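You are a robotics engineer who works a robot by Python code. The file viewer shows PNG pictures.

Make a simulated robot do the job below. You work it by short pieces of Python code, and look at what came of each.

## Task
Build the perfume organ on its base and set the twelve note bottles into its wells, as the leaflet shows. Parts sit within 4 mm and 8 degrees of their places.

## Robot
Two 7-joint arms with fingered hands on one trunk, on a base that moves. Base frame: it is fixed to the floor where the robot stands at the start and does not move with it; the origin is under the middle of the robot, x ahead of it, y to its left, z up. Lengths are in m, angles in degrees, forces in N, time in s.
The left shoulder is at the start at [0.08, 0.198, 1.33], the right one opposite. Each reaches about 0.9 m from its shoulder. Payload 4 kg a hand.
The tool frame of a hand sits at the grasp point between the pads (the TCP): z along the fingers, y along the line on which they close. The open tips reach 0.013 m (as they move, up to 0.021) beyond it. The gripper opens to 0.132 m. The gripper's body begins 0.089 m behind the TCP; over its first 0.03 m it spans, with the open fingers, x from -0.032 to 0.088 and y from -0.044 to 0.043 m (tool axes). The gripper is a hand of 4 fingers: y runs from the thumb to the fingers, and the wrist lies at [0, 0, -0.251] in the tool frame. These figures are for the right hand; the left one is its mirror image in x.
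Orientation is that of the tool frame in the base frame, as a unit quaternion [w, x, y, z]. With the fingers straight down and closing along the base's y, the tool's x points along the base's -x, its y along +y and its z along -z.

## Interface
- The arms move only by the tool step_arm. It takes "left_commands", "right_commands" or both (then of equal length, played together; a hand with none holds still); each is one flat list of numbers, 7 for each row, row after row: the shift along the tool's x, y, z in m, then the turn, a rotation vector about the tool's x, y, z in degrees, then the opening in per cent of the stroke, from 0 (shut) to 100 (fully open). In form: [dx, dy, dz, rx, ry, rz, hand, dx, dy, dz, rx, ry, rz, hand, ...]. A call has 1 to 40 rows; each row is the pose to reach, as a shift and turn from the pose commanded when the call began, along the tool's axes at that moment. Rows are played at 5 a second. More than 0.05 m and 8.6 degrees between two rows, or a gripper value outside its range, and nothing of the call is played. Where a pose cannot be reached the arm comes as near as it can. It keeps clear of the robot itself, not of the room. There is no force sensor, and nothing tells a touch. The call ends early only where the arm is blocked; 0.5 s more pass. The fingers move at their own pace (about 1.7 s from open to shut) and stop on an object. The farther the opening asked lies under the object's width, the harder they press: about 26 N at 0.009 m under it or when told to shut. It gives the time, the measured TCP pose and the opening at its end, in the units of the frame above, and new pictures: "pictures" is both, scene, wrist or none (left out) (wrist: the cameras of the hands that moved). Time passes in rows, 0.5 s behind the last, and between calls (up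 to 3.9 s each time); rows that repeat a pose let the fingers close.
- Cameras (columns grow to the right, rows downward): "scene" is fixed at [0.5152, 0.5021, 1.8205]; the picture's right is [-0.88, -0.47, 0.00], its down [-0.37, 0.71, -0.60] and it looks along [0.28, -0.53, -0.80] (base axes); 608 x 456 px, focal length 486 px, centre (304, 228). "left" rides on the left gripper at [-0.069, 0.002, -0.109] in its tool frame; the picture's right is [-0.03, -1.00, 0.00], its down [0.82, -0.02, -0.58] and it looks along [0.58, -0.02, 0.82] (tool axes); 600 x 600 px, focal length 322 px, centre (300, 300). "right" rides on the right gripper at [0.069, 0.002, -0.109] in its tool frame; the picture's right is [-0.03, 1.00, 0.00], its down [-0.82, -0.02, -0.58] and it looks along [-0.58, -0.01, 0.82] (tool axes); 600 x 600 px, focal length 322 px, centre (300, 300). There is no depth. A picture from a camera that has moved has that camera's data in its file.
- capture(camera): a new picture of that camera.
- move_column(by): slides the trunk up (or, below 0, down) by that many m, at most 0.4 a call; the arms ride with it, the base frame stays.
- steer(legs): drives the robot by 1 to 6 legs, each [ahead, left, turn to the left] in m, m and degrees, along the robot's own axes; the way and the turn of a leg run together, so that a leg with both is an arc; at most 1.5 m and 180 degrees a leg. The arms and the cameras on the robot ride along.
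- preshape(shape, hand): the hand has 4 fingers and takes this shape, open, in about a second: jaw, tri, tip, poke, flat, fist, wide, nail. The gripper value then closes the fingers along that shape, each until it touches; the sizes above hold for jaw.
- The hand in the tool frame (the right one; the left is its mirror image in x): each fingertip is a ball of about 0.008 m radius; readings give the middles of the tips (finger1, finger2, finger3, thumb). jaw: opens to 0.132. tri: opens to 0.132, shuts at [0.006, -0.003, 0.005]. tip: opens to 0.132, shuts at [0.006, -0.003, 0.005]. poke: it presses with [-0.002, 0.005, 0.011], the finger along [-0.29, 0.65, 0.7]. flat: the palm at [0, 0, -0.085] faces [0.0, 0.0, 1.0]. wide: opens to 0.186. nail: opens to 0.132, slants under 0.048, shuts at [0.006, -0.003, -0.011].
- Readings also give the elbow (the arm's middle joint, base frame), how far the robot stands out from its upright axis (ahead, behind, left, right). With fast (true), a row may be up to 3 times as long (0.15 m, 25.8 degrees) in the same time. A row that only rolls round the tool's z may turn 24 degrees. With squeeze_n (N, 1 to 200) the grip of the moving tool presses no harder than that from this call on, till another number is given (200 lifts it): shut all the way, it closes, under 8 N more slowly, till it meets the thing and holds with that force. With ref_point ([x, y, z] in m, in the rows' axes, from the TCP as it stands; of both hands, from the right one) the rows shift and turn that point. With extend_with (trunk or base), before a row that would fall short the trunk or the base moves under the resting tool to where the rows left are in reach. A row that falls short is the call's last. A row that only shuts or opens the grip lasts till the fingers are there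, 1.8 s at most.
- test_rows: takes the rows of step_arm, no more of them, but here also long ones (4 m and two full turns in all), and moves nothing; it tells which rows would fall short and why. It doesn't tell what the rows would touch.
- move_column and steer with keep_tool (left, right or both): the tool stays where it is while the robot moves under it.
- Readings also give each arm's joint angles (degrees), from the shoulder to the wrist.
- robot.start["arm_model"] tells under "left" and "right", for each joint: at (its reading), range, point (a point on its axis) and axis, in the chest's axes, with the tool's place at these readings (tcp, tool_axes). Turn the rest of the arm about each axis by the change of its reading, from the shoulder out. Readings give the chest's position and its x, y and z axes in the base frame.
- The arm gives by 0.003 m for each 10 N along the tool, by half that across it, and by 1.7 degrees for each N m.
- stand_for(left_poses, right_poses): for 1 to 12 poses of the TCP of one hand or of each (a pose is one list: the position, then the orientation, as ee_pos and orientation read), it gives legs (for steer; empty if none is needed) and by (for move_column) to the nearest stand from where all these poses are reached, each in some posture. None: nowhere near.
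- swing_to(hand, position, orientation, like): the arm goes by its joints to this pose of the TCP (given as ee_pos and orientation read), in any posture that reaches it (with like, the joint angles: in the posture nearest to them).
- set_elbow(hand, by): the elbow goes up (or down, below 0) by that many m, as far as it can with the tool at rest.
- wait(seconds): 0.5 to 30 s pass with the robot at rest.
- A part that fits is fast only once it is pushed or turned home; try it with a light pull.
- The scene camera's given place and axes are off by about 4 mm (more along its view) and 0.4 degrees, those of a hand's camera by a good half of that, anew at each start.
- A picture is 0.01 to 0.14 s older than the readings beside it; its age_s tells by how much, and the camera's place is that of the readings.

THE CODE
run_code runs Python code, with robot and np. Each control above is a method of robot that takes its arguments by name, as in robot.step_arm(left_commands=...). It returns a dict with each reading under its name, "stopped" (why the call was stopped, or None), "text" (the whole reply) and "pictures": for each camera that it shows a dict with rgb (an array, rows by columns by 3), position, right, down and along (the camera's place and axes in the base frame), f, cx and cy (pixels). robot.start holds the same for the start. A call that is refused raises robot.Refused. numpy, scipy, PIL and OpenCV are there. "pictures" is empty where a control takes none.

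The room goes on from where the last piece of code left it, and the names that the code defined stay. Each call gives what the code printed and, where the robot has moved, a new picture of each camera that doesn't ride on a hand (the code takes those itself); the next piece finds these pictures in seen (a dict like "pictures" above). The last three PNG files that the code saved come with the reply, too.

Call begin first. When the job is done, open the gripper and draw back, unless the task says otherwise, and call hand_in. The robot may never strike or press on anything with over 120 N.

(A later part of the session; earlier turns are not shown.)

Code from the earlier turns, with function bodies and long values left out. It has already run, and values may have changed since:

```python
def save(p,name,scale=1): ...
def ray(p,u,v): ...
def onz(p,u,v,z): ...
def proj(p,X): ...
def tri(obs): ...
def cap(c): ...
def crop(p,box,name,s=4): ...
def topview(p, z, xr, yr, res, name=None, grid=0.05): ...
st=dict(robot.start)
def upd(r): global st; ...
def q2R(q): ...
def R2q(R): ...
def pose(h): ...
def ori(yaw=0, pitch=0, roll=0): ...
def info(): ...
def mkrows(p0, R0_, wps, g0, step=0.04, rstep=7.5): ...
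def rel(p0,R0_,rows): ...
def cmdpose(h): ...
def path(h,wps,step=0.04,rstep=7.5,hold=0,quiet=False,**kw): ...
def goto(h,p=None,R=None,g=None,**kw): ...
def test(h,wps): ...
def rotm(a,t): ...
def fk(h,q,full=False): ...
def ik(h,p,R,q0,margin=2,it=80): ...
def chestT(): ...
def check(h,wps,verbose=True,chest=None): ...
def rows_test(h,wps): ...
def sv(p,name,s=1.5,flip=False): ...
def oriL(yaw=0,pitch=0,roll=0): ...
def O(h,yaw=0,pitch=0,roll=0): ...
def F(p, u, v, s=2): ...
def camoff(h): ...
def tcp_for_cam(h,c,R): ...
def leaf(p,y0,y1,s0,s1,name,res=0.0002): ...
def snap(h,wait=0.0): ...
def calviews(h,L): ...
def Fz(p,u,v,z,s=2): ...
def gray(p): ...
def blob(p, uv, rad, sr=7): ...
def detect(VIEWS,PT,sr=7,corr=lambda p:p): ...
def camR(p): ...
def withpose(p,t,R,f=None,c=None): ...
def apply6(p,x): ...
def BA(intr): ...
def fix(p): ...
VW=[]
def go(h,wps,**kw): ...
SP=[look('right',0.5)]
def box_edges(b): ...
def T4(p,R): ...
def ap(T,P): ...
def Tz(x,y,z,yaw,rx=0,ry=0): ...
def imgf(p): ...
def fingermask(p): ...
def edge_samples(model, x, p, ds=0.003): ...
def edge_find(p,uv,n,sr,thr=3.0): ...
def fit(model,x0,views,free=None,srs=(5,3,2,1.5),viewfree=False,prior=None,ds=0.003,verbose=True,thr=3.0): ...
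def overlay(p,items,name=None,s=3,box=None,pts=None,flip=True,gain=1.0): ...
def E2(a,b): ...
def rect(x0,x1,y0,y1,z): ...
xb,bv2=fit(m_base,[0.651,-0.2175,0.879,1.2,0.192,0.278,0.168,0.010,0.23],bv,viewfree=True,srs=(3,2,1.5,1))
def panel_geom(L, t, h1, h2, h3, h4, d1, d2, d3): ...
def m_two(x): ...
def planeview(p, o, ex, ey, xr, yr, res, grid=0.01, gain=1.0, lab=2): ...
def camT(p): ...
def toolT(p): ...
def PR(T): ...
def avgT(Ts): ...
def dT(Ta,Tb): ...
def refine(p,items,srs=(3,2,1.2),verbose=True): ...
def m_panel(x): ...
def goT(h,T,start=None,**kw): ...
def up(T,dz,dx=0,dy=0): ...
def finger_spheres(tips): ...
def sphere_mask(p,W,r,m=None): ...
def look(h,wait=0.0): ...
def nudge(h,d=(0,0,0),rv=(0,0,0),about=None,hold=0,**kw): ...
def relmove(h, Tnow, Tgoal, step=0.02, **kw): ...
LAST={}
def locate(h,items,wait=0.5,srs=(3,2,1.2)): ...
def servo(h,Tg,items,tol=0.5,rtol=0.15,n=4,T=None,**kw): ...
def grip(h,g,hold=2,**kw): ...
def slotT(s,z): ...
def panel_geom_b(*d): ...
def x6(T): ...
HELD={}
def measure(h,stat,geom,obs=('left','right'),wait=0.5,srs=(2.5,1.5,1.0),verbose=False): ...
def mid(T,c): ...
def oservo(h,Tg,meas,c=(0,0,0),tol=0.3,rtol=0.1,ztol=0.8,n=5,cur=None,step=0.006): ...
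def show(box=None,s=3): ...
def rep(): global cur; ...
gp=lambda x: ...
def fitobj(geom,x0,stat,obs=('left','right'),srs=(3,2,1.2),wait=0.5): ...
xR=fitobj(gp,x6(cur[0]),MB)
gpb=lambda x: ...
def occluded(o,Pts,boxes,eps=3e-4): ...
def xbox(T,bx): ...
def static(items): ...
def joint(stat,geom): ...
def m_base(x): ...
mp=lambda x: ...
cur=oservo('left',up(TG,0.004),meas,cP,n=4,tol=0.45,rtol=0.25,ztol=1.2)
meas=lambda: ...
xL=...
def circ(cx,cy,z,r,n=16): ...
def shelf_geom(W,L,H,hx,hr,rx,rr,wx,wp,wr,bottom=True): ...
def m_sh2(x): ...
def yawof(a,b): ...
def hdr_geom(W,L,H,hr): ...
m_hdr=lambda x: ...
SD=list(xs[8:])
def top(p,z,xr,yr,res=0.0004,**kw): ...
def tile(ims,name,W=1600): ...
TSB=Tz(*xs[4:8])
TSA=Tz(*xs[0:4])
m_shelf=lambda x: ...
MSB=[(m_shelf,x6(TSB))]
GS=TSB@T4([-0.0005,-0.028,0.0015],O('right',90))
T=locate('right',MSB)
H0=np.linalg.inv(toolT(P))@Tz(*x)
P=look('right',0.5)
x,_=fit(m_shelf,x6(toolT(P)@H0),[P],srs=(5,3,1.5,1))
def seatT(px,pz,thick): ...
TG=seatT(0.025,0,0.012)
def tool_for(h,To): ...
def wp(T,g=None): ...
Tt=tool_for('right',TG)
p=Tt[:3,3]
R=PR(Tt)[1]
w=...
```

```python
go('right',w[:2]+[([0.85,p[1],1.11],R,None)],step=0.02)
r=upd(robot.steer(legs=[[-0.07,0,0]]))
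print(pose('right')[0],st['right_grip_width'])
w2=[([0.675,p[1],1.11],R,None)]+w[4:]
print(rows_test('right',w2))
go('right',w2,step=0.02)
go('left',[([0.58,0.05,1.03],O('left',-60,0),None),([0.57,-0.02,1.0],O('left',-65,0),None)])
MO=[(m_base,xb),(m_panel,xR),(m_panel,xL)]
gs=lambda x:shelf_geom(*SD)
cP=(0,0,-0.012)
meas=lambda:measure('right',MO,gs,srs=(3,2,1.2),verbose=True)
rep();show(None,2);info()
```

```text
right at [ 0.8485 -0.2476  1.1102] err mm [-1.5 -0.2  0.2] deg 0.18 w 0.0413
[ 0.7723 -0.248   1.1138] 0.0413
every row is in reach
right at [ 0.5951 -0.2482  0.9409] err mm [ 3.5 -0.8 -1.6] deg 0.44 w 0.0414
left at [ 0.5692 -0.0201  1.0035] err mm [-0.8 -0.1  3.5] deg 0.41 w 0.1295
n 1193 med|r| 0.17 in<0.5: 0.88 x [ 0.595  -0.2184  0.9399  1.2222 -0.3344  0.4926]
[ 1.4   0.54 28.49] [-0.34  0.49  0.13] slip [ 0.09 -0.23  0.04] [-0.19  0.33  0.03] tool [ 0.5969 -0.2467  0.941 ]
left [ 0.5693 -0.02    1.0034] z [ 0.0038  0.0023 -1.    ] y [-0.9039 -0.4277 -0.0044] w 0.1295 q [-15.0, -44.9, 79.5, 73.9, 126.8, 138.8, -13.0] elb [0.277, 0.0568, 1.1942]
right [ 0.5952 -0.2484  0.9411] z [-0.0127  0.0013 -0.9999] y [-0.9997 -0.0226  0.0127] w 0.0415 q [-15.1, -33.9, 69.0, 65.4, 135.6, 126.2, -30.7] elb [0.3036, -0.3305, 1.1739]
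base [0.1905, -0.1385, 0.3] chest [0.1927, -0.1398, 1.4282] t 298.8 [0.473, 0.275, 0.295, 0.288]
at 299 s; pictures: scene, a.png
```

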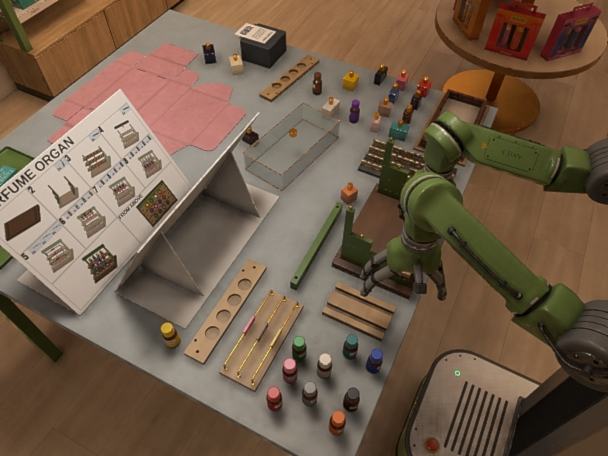

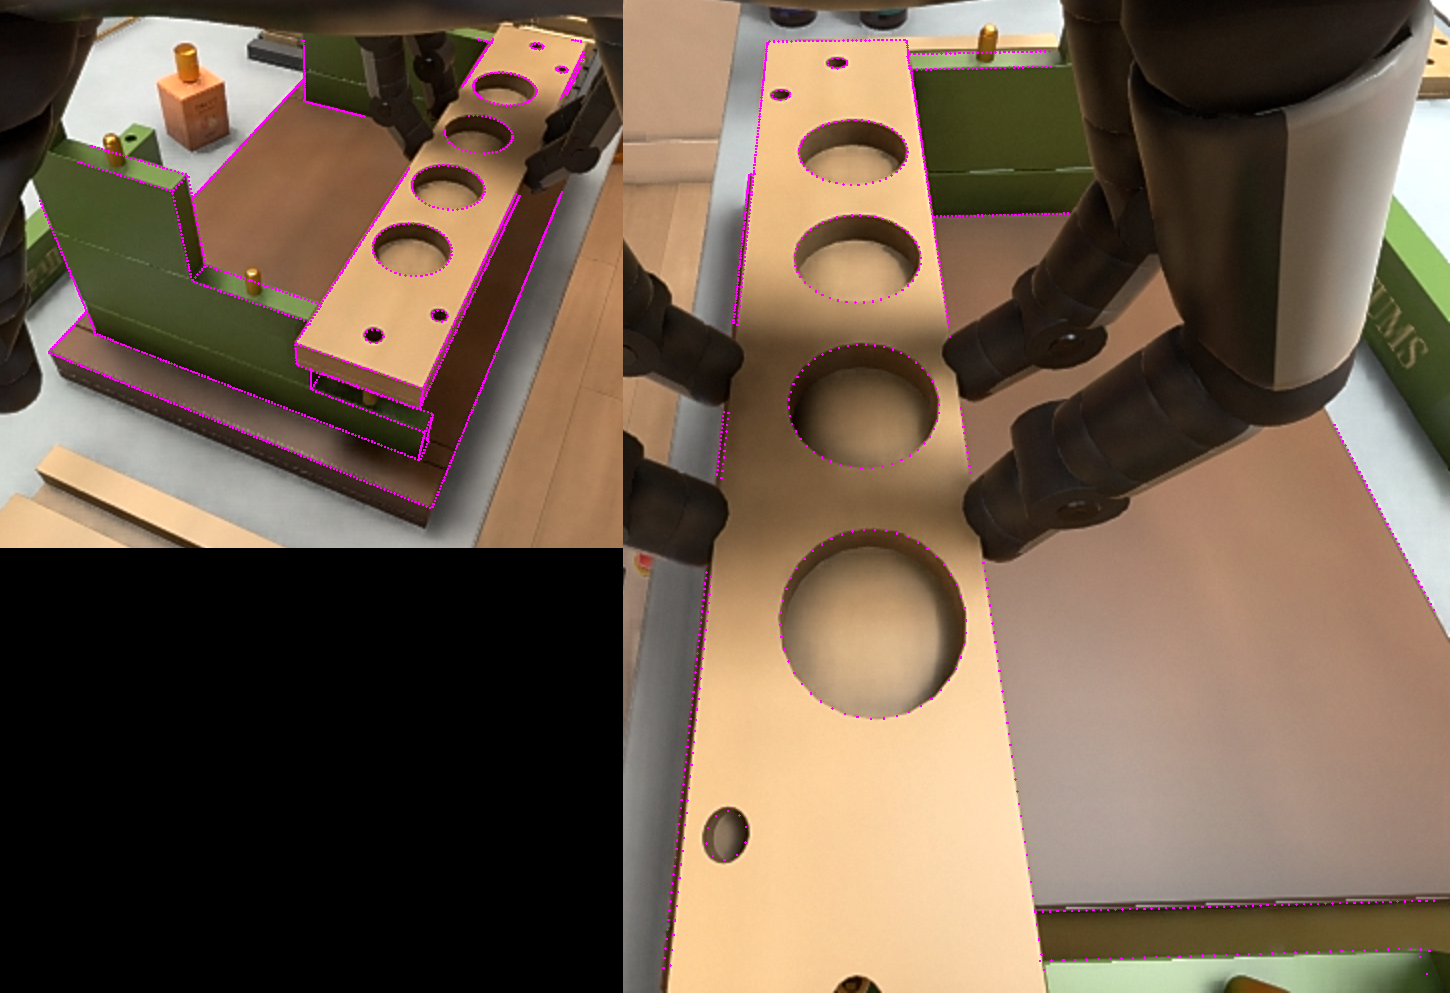

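```python
for k in ['left','right']: print(k,dT(camT(LAST[k]),camT(look(k))))
nudge('right',(-0.003,0,0),step=0.002);rep()
meas=lambda:measure('right',MO,gs,srs=(2.5,1.5,1))
cur=oservo('right',up(TG,0.0135,dx=-0.0003),meas,cP,n=4,tol=0.45,rtol=0.2,ztol=1.2,cur=cur)
for k in ['left','right']: print(k,dT(camT(LAST[k]),camT(look(k))))
show({'left':(200,170,400,360),'right':(180,0,380,150)},4)
```

```text
left (array([ 0.48, -0.13, -0.6 ]), array([ 0.  , -0.07,  0.06]))
right (array([ 0.92,  0.02, -0.48]), array([-0.03, -0.  , -0.03]))
n 1117 med|r| 0.18 in<0.5: 0.87 x [ 0.5909 -0.2182  0.9392  1.1045 -0.2265  0.3195]
[-2.61  0.76 27.85] [-0.23  0.32  0.02] slip [-0.01 -0.05 -0.02] [ 0.16 -0.03  0.07] tool [ 0.5928 -0.2465  0.9403]
   0 [-2.31  0.76 14.35] [-0.23  0.32  0.02] slip [-0.01 -0.05 -0.02] [ 0.16 -0.03  0.07]
   1 [-0.33 -0.    0.22] [-0.12  0.08  0.03] slip [-0.01 -0.   -0.01] [-0.15  0.05  0.01]
left (array([ 0.33, -0.24, -0.59]), array([ 0.  , -0.06,  0.08]))
right (array([ 0.55, -0.04,  0.13]), array([-0.06, -0.03, -0.07]))
at 302 s; pictures: scene, a.png
```

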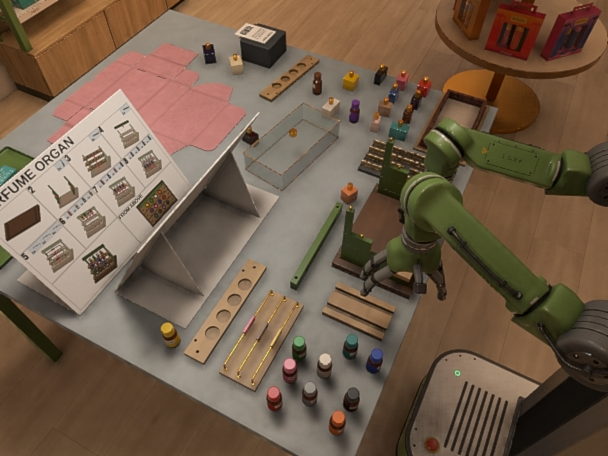

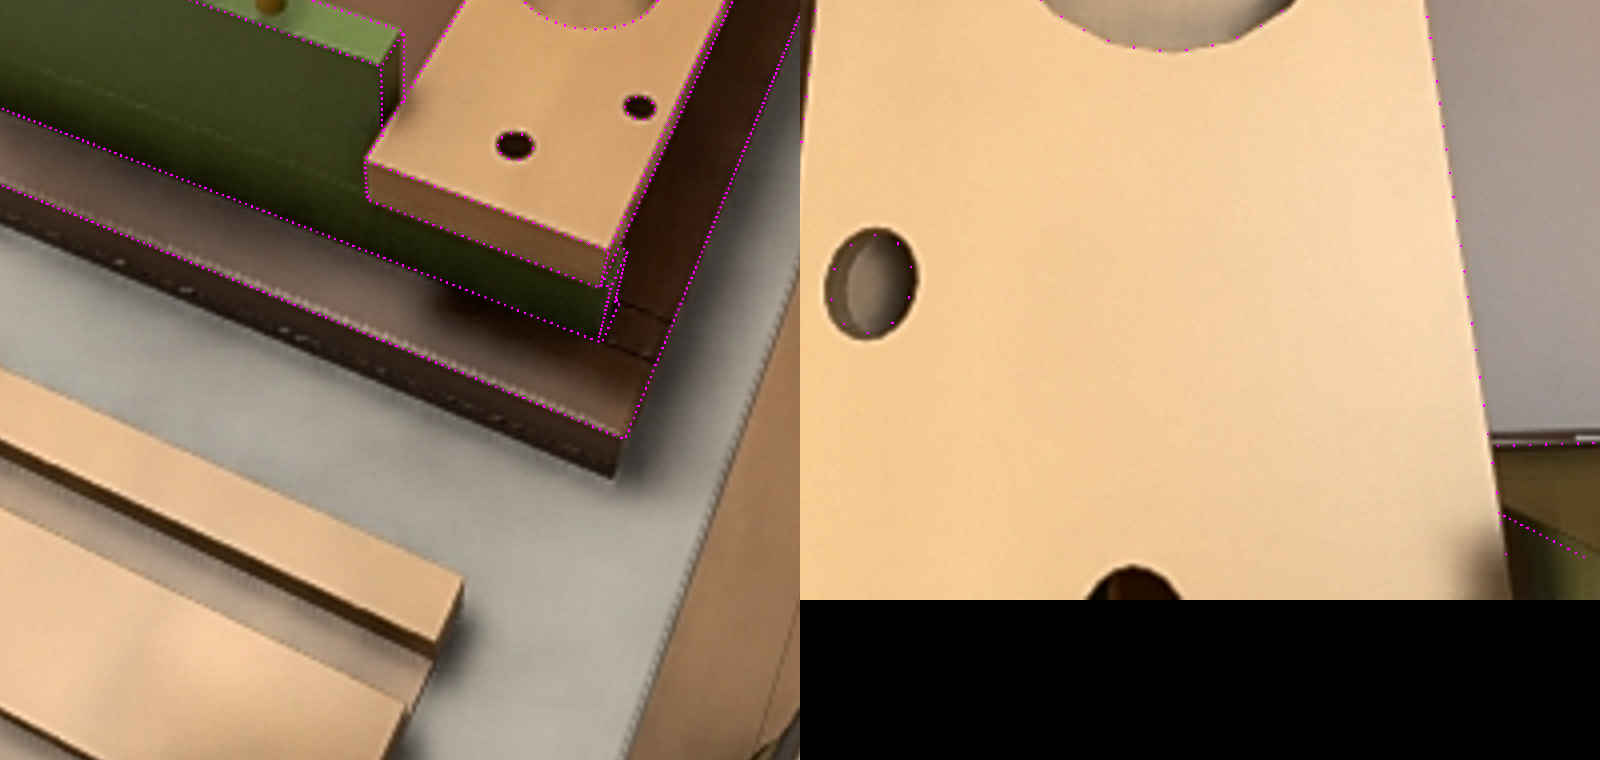

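```python
def err(): return dT(mid(cur[0],cP),mid(TG,cP))
def descend(h,dz=0.003,n=8,zend=-0.0,gain=0.5,bias=(0,0)):
    for i in range(n):
        e,er=err()
        if e[2]<=zend*1000+0.4: return True
        d=min(dz,e[2]/1000-zend+0.0007)
        nudge(h,(-gain*(e[0]-bias[0])/1000,-gain*(e[1]-bias[1])/1000,-d),(0,0,-gain*er[2]),about=mid(cur[0],cP)[:3,3],step=0.0015);rep()
        e2,er2=err()
        if e[2]-e2[2]<0.3*d*1000 or np.abs(er2[:2]-er[:2]).max()>0.9: print('not following');return False
    return False
print(descend('right'))
show({'left':(200,170,400,360),'right':(180,0,380,150)},4)
```

```text
[ 0.01 -0.4  10.23] [-0.11  0.16  0.01] slip [-0.56  0.02  0.28] [-0.04  0.09 -0.03] tool [ 0.5954 -0.2483  0.9228]
[-0.14  0.75  7.32] [-0.19  0.    0.17] slip [ 0.56  0.   -0.24] [ 0.19 -0.05 -0.05] tool [ 0.5953 -0.2465  0.9198]
[-0.07 -0.14  4.46] [-0.06  0.06  0.01] slip [-0.03 -0.02 -0.08] [-0.1   0.04  0.06] tool [ 0.5953 -0.2475  0.9167]
[-0.17 -0.25  1.32] [-0.01 -0.07  0.03] slip [-0.44  0.01  0.19] [ 0.05 -0.08 -0.01] tool [ 0.5952 -0.2481  0.9138]
[-0.18  0.06  1.37] [-0.07 -0.12  0.03] slip [ 0.12 -0.01 -0.22] [-0.03  0.01  0.01] tool [ 0.5951 -0.2476  0.9137]
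not following
False
at 308 s; pictures: scene, a.png
```

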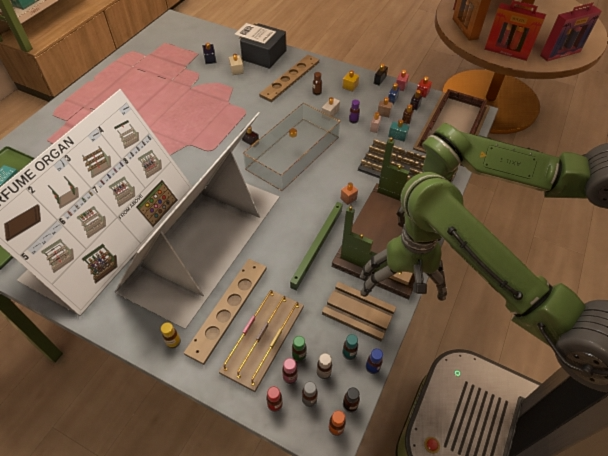

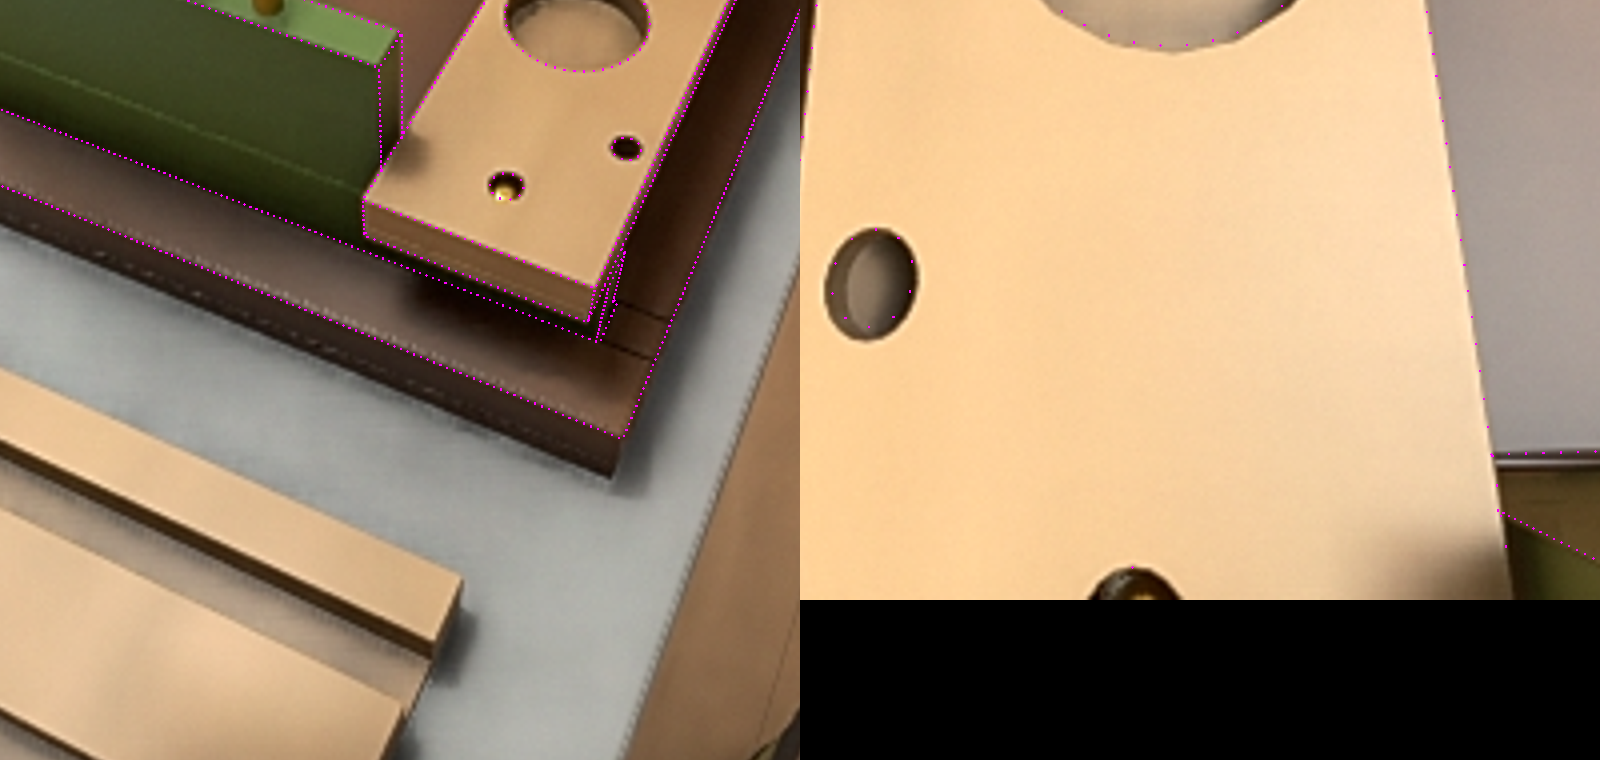

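```python
nudge('right',(0,0,-0.0015),step=0.001);rep()
nudge('right',(0,0,0.0015),step=0.001)
grip('right',36,hold=1);grip('right',46,hold=2)
nudge('right',(-0.003,0,0.02),step=0.007);nudge('right',(-0.003,0,0.05),step=0.02)
xS1=fitobj(gs,x6(cur[0]),MO);print(dT(Tz(*xS1),TG))
show(None,2)
```

```text
[-0.12  0.45  1.54] [-0.03 -0.23  0.09] slip [ 0.25  0.06 -0.41] [ 0.06 -0.04 -0.18] tool [ 0.5952 -0.247   0.9134]
grip 0.0468 [[0.0182, 0.0321, 0.0051], [-0.0186, 0.0314, 0.0046], [-0.0185, -0.0307, 0.0048], [0.0184, -0.0317, 0.0053]]
grip 0.0597 [[0.0182, 0.0388, 0.005], [-0.0179, 0.0373, 0.0053], [-0.0184, -0.0382, 0.0051], [0.0176, -0.0377, 0.0062]]
n 1509 med|r| 0.21 in<0.5: 0.83 x [ 0.5935 -0.2183  0.9129  1.2289 -0.0065 -0.5303]
(array([0.04, 0.64, 1.53]), array([ 0.  , -0.53,  0.14]))
at 315 s; pictures: scene, a.png
```

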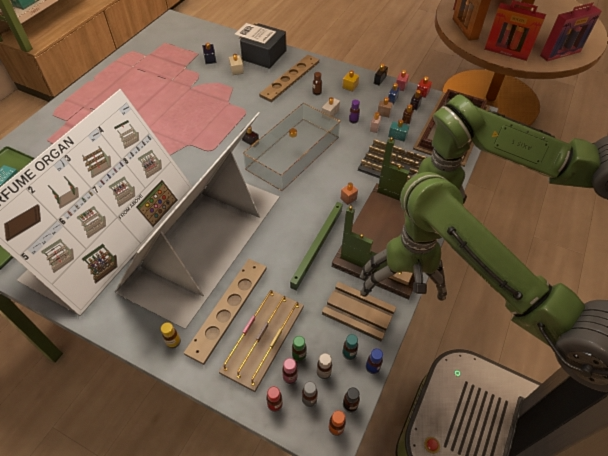

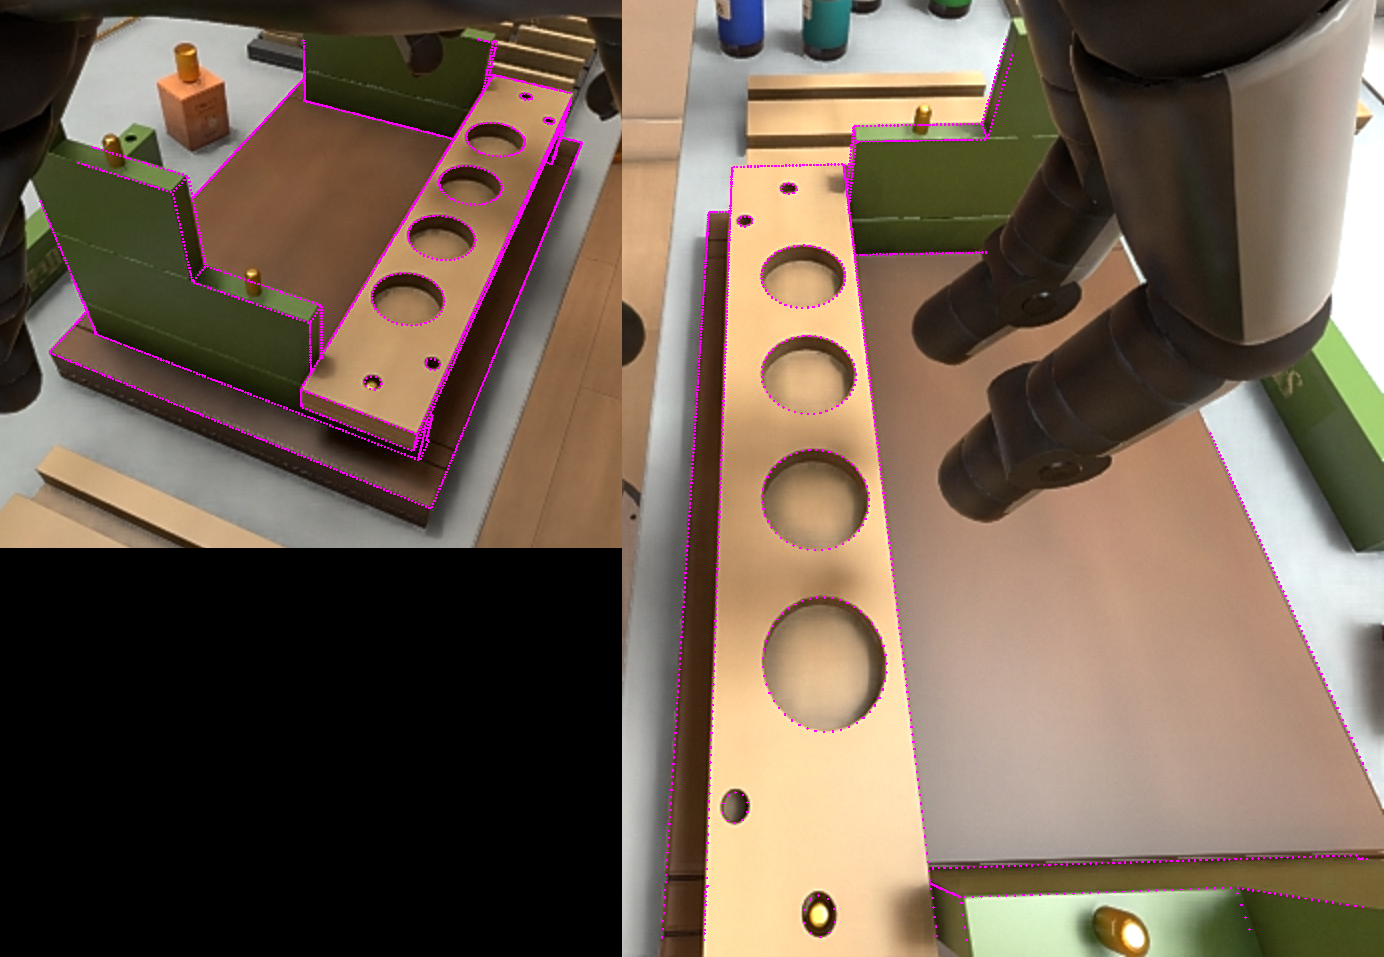

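```python
tile([top(VW[14],0.895,(0.74,0.98),(0.02,0.3),0.00035),top(VW[17],0.895,(0.74,0.98),(0.02,0.3),0.00035),top(VW[14],0.872,(0.74,0.98),(0.02,0.3),0.00035),top(VW[17],0.872,(0.74,0.98),(0.02,0.3),0.00035)],'a.png',1700)
tile([overlay(VW[15],[],s=4,box=(110,80,490,240),gain=1.3),overlay(SP[1],[],s=4,box=(400,0,600,290),gain=1.3)],'b.png',1600)
```

```text
at 315 s; pictures: a.png, b.png
```

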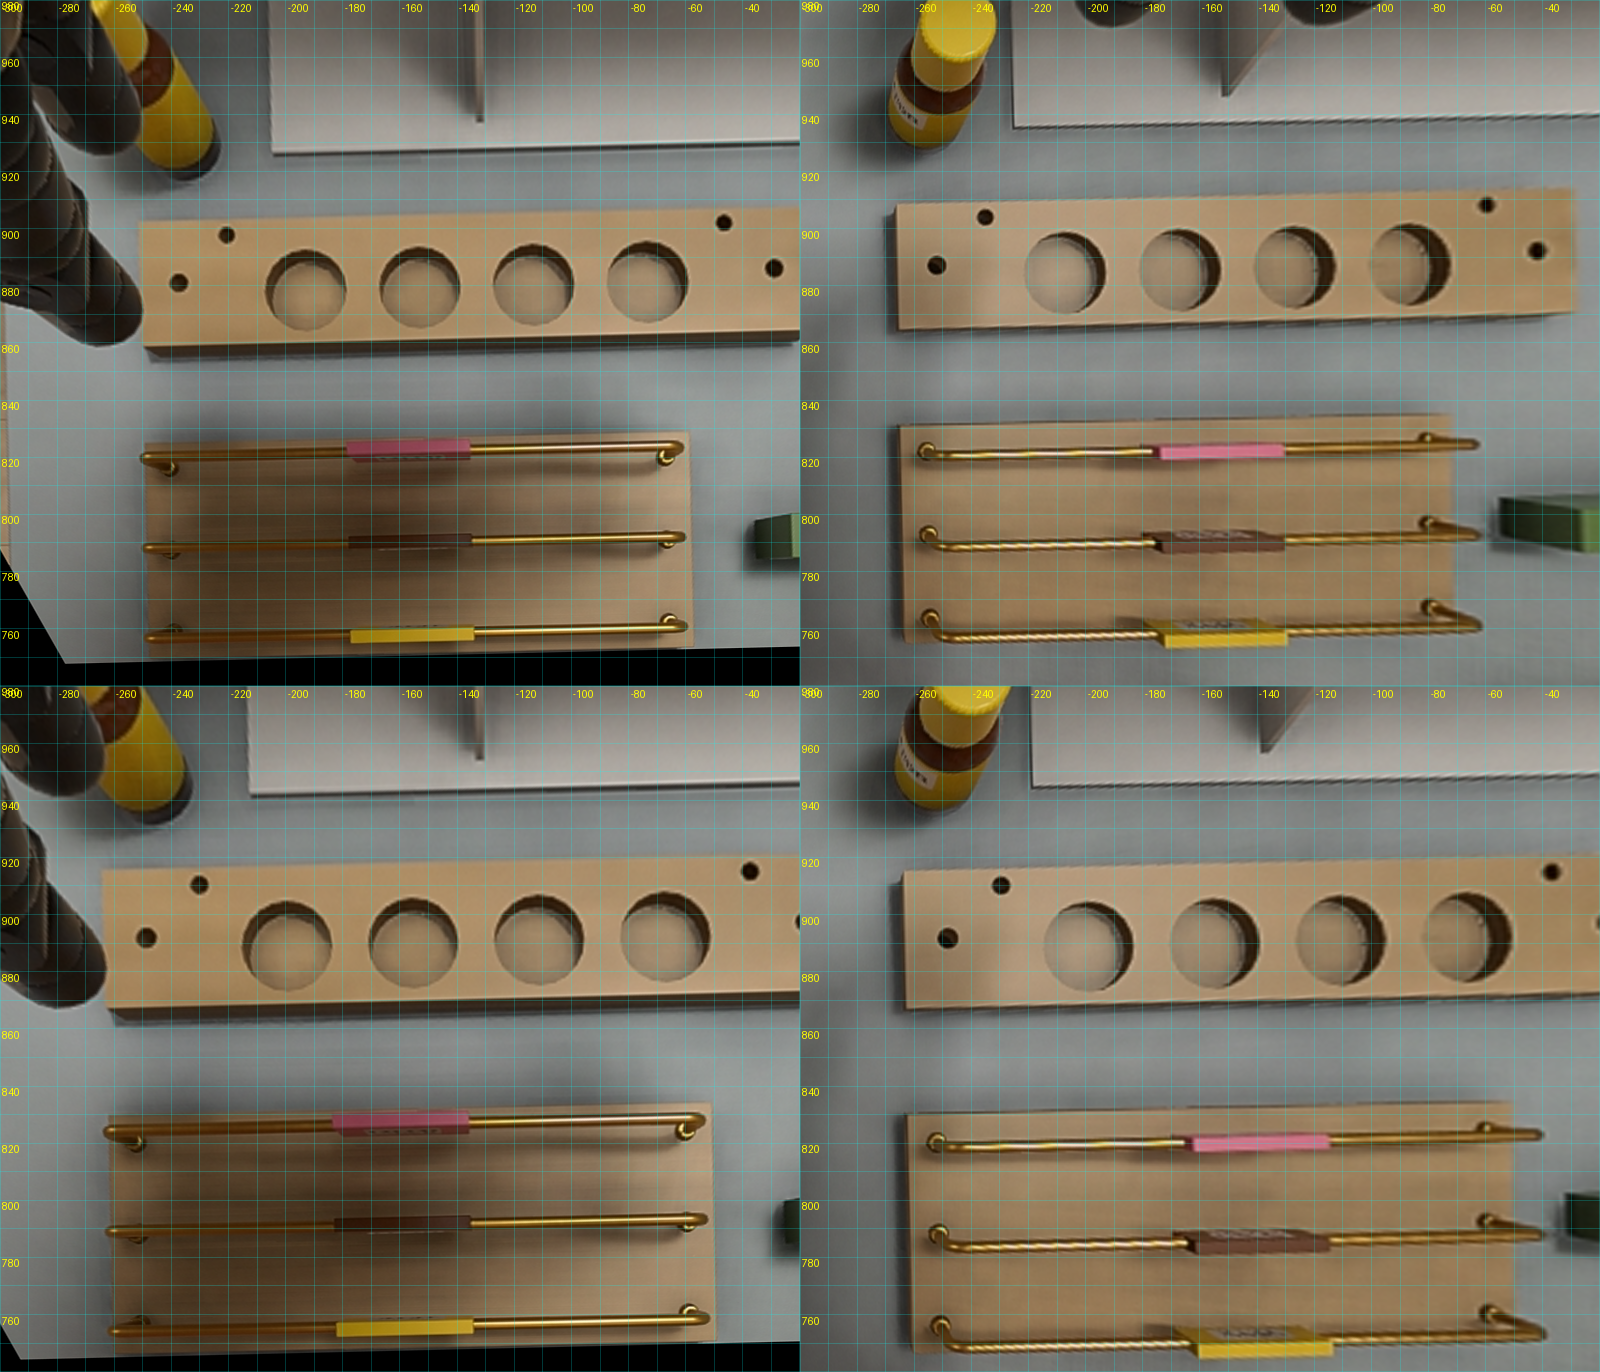

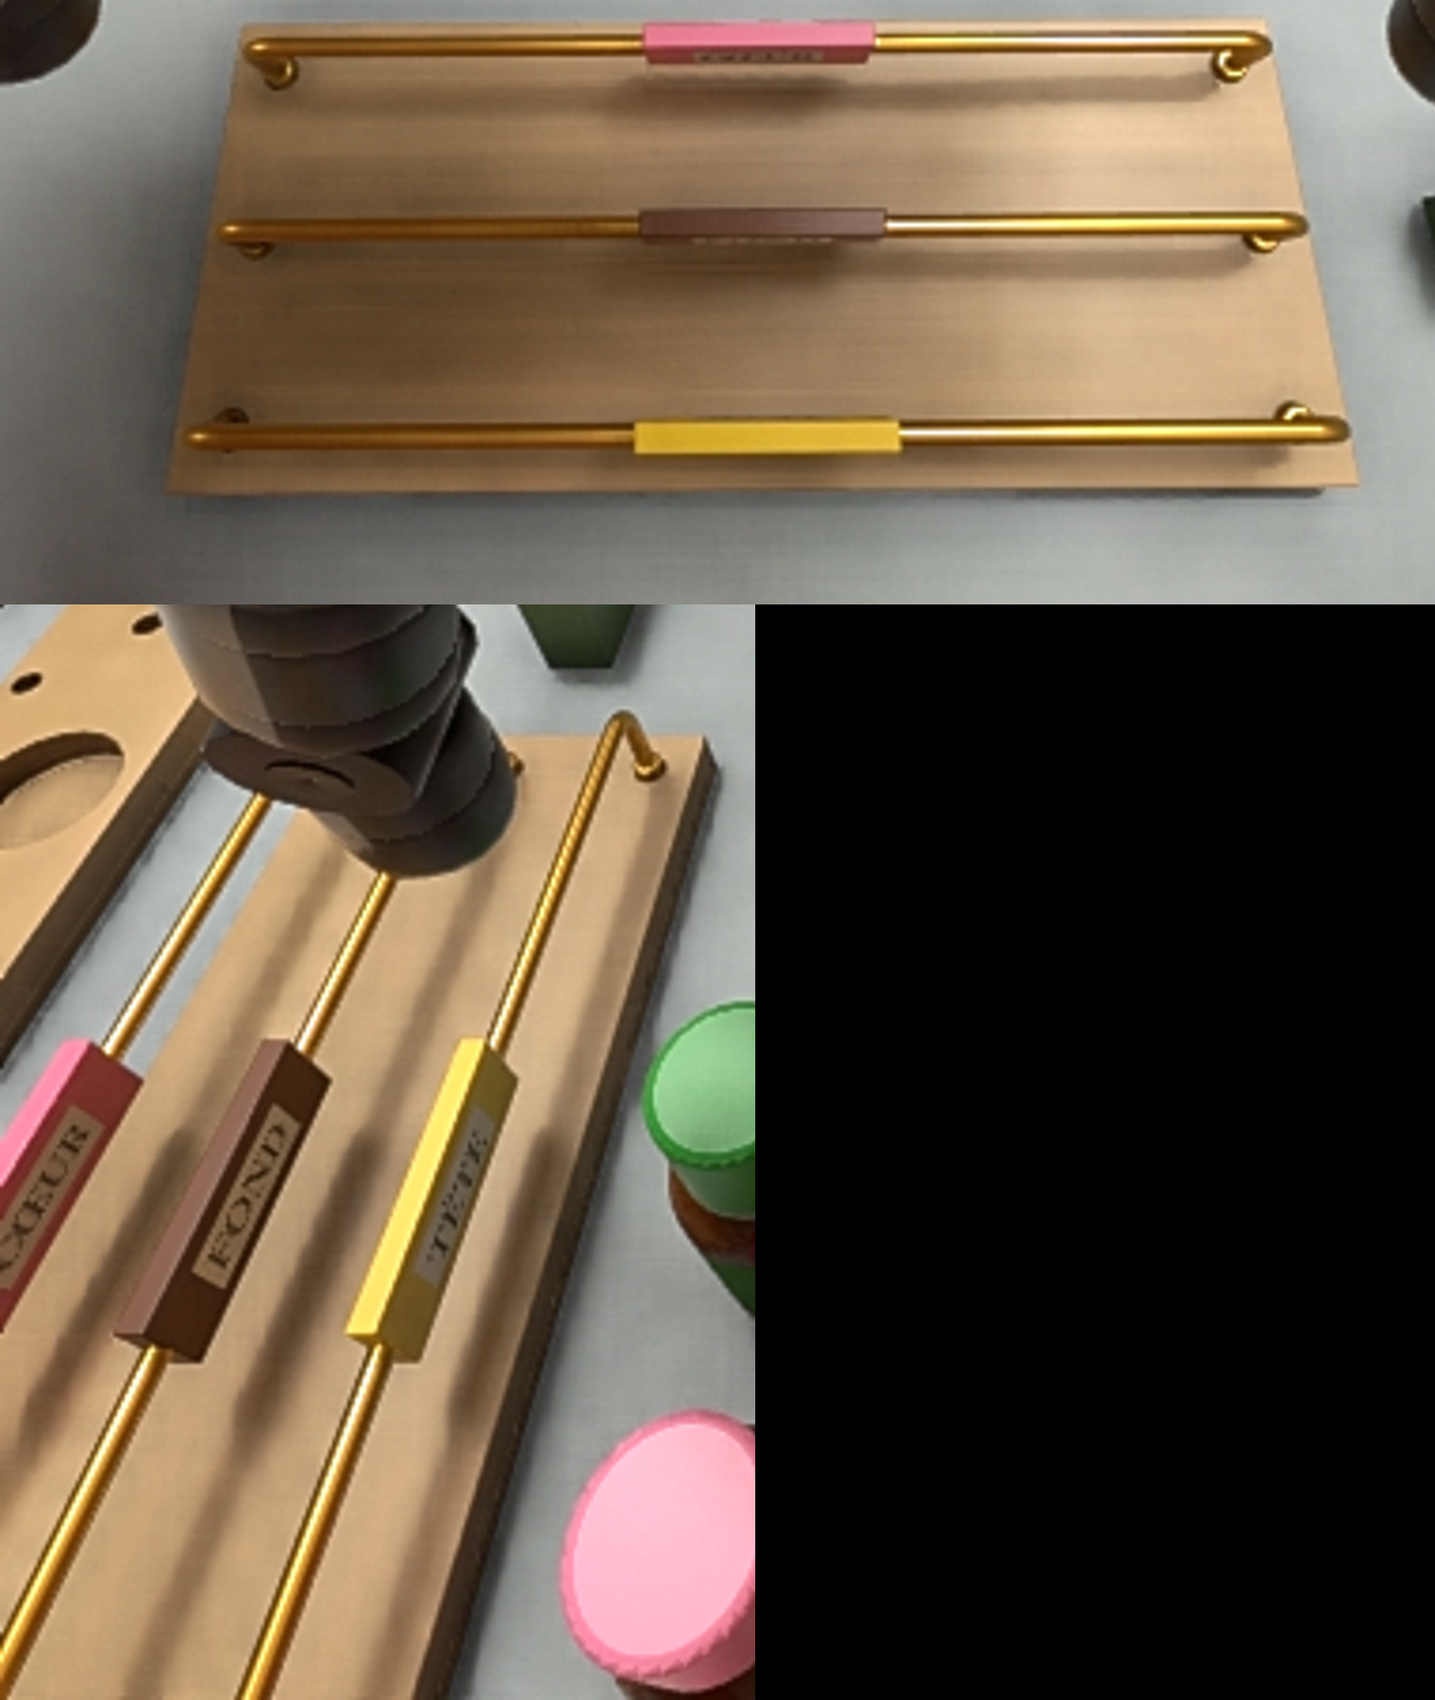

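```python
def drive(dx,dy=0,dth=0):
    r=upd(robot.steer(legs=[[dx,dy,dth]]));upd(robot.wait(seconds=1.5));print('base',st['robot x, y, heading']);return r
go('right',[([0.59,-0.25,1.02],None,None),([0.59,-0.45,1.03],O('right',65,0),100)])
go('left',[([0.58,0.05,1.04],O('left',-60,0),46),([0.66,0.11,1.04],O('left',20,0),None),([0.74,0.11,1.02],O('left',90,0),None)])
drive(0.09)
MSA=[(m_shelf,x6(TSA))]
GS=TSA@T4([-0.0015,0.028,0.0015],O('left',-90));print(x6(GS))
goT('left',up(GS,0.09))
T=servo('left',up(GS,0.06),MSA,n=1,tol=1,rtol=0.4)
relmove('left',T,up(GS,0.016),step=0.01);T=locate('left',MSA);print(dT(T,up(GS,0.016)))
overlay(LAST['left'],MSA,'a.png',s=2);info()
```

```text
STOPPED: stopped in row 6 (right hand): the arm was blocked (arm near the robot's body); the commanded pose is now the measured one
!! short right err [-0.0006  0.1047 -0.0063] 13.737345392839739
time: 317.0
left_ee_pos: [0.5692, -0.0198, 1.0034]
left_orientation: [-0.002, 0.845, -0.535, 0.001]
left_grip_width: 0.1295
left_shape: jaw
left_fingertips: [[-0.0179, 0.0739, 0.005], [0.018, 0.0745, 0.0059], [0.0177, -0.0737, 0.005], [-0.0195, -0.074, 0.0047]]
left_joint angles: [-15.0, -47.1, 83.6, 71.5, 127.4, 137.9, -12.4]
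left_elbow: [0.2737, 0.0566, 1.1928]
right_ee_pos: [0.5894, -0.3453, 1.0237]
right_orientation: [0.003, -0.634, 0.773, 0.006]
right_grip_width: 0.132
right_shape: jaw
right_fingertips: [[0.0182, 0.0741, 0.0049], [-0.0178, 0.074, 0.0052], [-0.0174, -0.0734, 0.0054], [0.01
Traceback (most recent call last):
  File "code65", line 4, in <module>
    go('right',[([0.59,-0.25,1.02],None,None),([0.59,-0.45,1.03],O('right',65,0),100)])
    ~~^^^^^^^^^^^^^^^^^^^^^^^^^^^^^^^^^^^^^^^^^^^^^^^^^^^^^^^^^^^^^^^^^^^^^^^^^^^^^^^^^
  File "code22", line 15, in go
    if r.get('stopped'): raise RuntimeError('stopped')
                         ^^^^^^^^^^^^^^^^^^^^^^^^^^^^^
RuntimeError: stopped
at 317 s; pictures: scene
```

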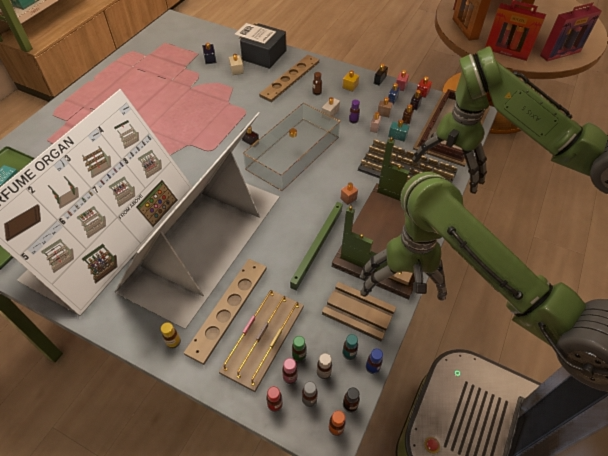

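```python
info()
grip('right',20)
w=[([0.635,-0.35,1.025],O('right',70,0),None),([0.645,-0.42,1.025],O('right',65,0),None),([0.68,-0.46,1.03],None,None)]
print(rows_test('right',w))
go('right',w,step=0.025);info()
```

```text
left [ 0.5692 -0.0198  1.0034] z [ 0.0038  0.0023 -1.    ] y [-0.9039 -0.4277 -0.0044] w 0.1295 q [-15.0, -47.1, 83.6, 71.5, 127.4, 137.9, -12.4] elb [0.2737, 0.0566, 1.1928]
right [ 0.5894 -0.3453  1.0237] z [-0.003   0.0131 -0.9999] y [-0.9807  0.1956  0.0055] w 0.132 q [2.2, -42.1, 81.6, 73.1, 120.1, 148.4, -51.1] elb [0.2943, -0.3376, 1.1903]
base [0.1905, -0.1385, 0.3] chest [0.1925, -0.1392, 1.4216] t 317.0 [0.484, 0.275, 0.296, 0.302]
grip 0.0259 [[0.0175, 0.0217, 0.0057], [-0.0179, 0.0209, 0.0047], [-0.0179, -0.0217, 0.0057], [0.0181, -0.0212, 0.0044]]
every row is in reach
right at [ 0.6797 -0.461   1.0302] err mm [-0.3 -1.   0.2] deg 0.32 w 0.0259
left [ 0.5688 -0.0212  1.0011] z [ 0.0021  0.0034 -1.    ] y [-0.9039 -0.4277 -0.0034] w 0.1295 q [-15.0, -47.3, 83.6, 71.7, 127.4, 137.9, -12.3] elb [0.2733, 0.0571, 1.1926]
right [ 0.6797 -0.461   1.0302] z [-0.0055  0.0012 -1.    ] y [-0.9063  0.4227  0.0055] w 0.0259 q [17.0, -12.1, 71.9, 51.8, 121.5, 145.9, -50.3] elb [0.3983, -0.3745, 1.2026]
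base [0.1905, -0.1385, 0.3] chest [0.1941, -0.1417, 1.4217] t 322.6 [0.554, 0.275, 0.295, 0.411]
at 323 s; pictures: scene
```

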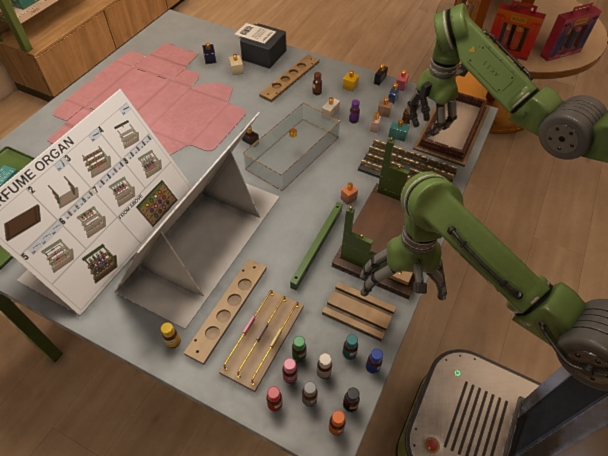

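```python
go('left',[([0.62,0.0,1.03],O('left',-60,0),46),([0.68,0.08,1.04],O('left',20,0),None),([0.74,0.11,1.02],O('left',90,0),None)])
drive(0.09)
MSA=[(m_shelf,x6(TSA))]
GS=TSA@T4([-0.0015,0.028,0.0015],O('left',-90));print(x6(GS))
goT('left',up(GS,0.09))
T=servo('left',up(GS,0.06),MSA,n=1,tol=1,rtol=0.4)
relmove('left',T,up(GS,0.016),step=0.01);T=locate('left',MSA);print(dT(T,up(GS,0.016)))
overlay(LAST['left'],MSA,'a.png',s=2);info()
```

```text
left at [0.7411 0.1108 1.0231] err mm [1.1 0.8 3.1] deg 0.20 w 0.0603
base [0.2809, -0.1389, 0.0]
[  0.8965   0.1056   0.8742  91.3788 180.       0.    ]
left at [0.8972 0.1051 0.9635] err mm [ 0.7 -0.5 -0.7] deg 0.27 w 0.0608
servo 0 [-0.6   0.01 -0.29] [0.28 0.12 0.  ]
(array([ 0.66, -0.16,  0.29]), array([-0.18,  0.13, -0.01]))
left [0.8967 0.1056 0.8907] z [-0.0014 -0.0014 -1.    ] y [ 0.9997  0.0255 -0.0014] w 0.0608 q [5.0, 35.0, 5.3, 48.2, 146.0, 107.4, 142.0] elb [0.5905, 0.0783, 1.1875]
right [ 0.7693 -0.461   1.0305] z [-0.0055  0.0012 -1.    ] y [-0.9058  0.4237  0.0055] w 0.0259 q [16.9, -12.2, 70.4, 52.9, 122.5, 144.5, -49.2] elb [0.4815, -0.3724, 1.2083]
base [0.2809, -0.1389, 0.0] chest [0.2838, -0.1401, 1.4295] t 336.6 [0.687, 0.275, 0.305, 0.411]
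at 337 s; pictures: scene, a.png
```

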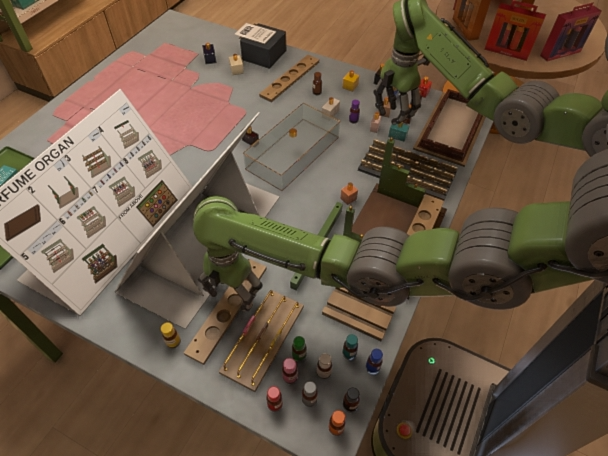

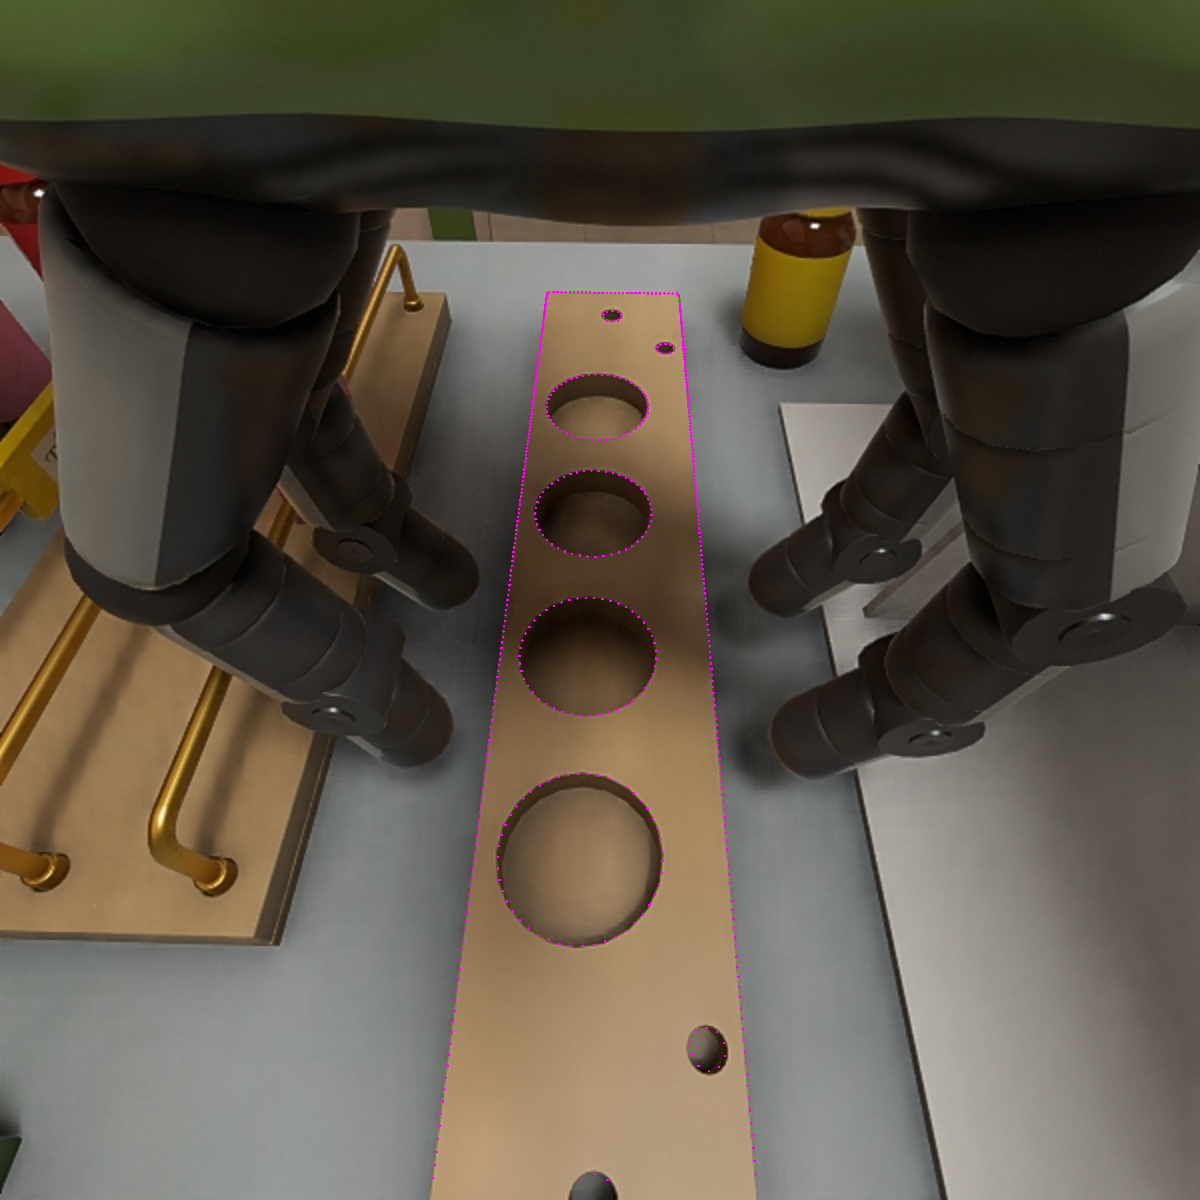

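```python
def inhand(h,model,H,srs=(5,3,1.5,1),wait=0.5):
    P=look(h,wait);x,_=fit(model,x6(toolT(P)@H),[P],srs=srs);LAST[h]=P;LAST['m']=(model,x)
    H2=np.linalg.inv(toolT(P))@Tz(*x);print('in hand change',*dT(H2,H),st[h+'_grip_width']);return H2
GS=TSA@T4([-0.0003,0.028,0.0015],O('left',-90))
relmove('left',T,GS,step=0.004,g=42);T=locate('left',MSA);print(dT(T,GS),st['left_ee_pos'])
grip('left',37,hold=0);grip('left',22)
H0=inhand('left',m_shelf,np.linalg.inv(T)@TSA)
nudge('left',(0,0,0.012),step=0.003)
HELD['left']=inhand('left',m_shelf,H0)
assert np.abs(dT(HELD['left'],H0)[0]).max()<1.5
p,R=pose('left')
go('left',[([p[0],p[1],0.96],None,None),([0.87,0.12,1.02],None,None),([0.85,0.13,1.05],None,None)],step=0.02)
drive(-0.09)
go('left',[([0.76,0.13,1.05],O('left',1,0),None),([0.76,0.13,1.05],O('left',-88.8,0),None)],rstep=6)
HELD['left']=inhand('left',m_shelf,HELD['left'])
```

```text
(array([-0.08,  0.09,  0.75]), array([-0.19,  0.12,  0.  ])) [0.8952, 0.1047, 0.8756]
grip 0.0481 [[-0.0174, 0.0322, 0.0053], [0.018, 0.0321, 0.0051], [0.0182, -0.0338, 0.0046], [-0.0185, -0.0328, 0.0056]]
grip 0.0426 [[-0.0181, 0.0297, 0.0057], [0.0181, 0.0293, 0.0053], [0.0185, -0.028, 0.0046], [-0.0179, -0.0281, 0.0047]]
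n 273 med|r| 0.16 in<0.5: 0.96 x [   0.8939    0.1337    0.8729 -178.4312    0.0769   -0.4752]
in hand change [ 0.09  0.42 -0.76] [ 0.44 -0.05 -0.13] 0.0426
n 271 med|r| 0.17 in<0.5: 0.96 x [   0.8952    0.1323    0.886  -178.469     0.0966   -0.4915]
in hand change [ 0.01 -0.01  0.03] [-0.02  0.   -0.01] 0.0426
left at [0.8508 0.1296 1.048 ] err mm [ 0.8 -0.4 -2. ] deg 0.26 w 0.0426
base [0.1916, -0.1409, 0.1]
left at [0.7596 0.1313 1.0501] err mm [-0.4  1.3  0.1] deg 0.31 w 0.0426
n 273 med|r| 0.16 in<0.5: 0.95 x [ 0.761   0.1031  1.0486  1.8724 -0.1853  0.1792]
in hand change [-0.02 -0.26 -0.19] [-0.63  0.09 -0.12] 0.0426
at 357 s; pictures: scene
```

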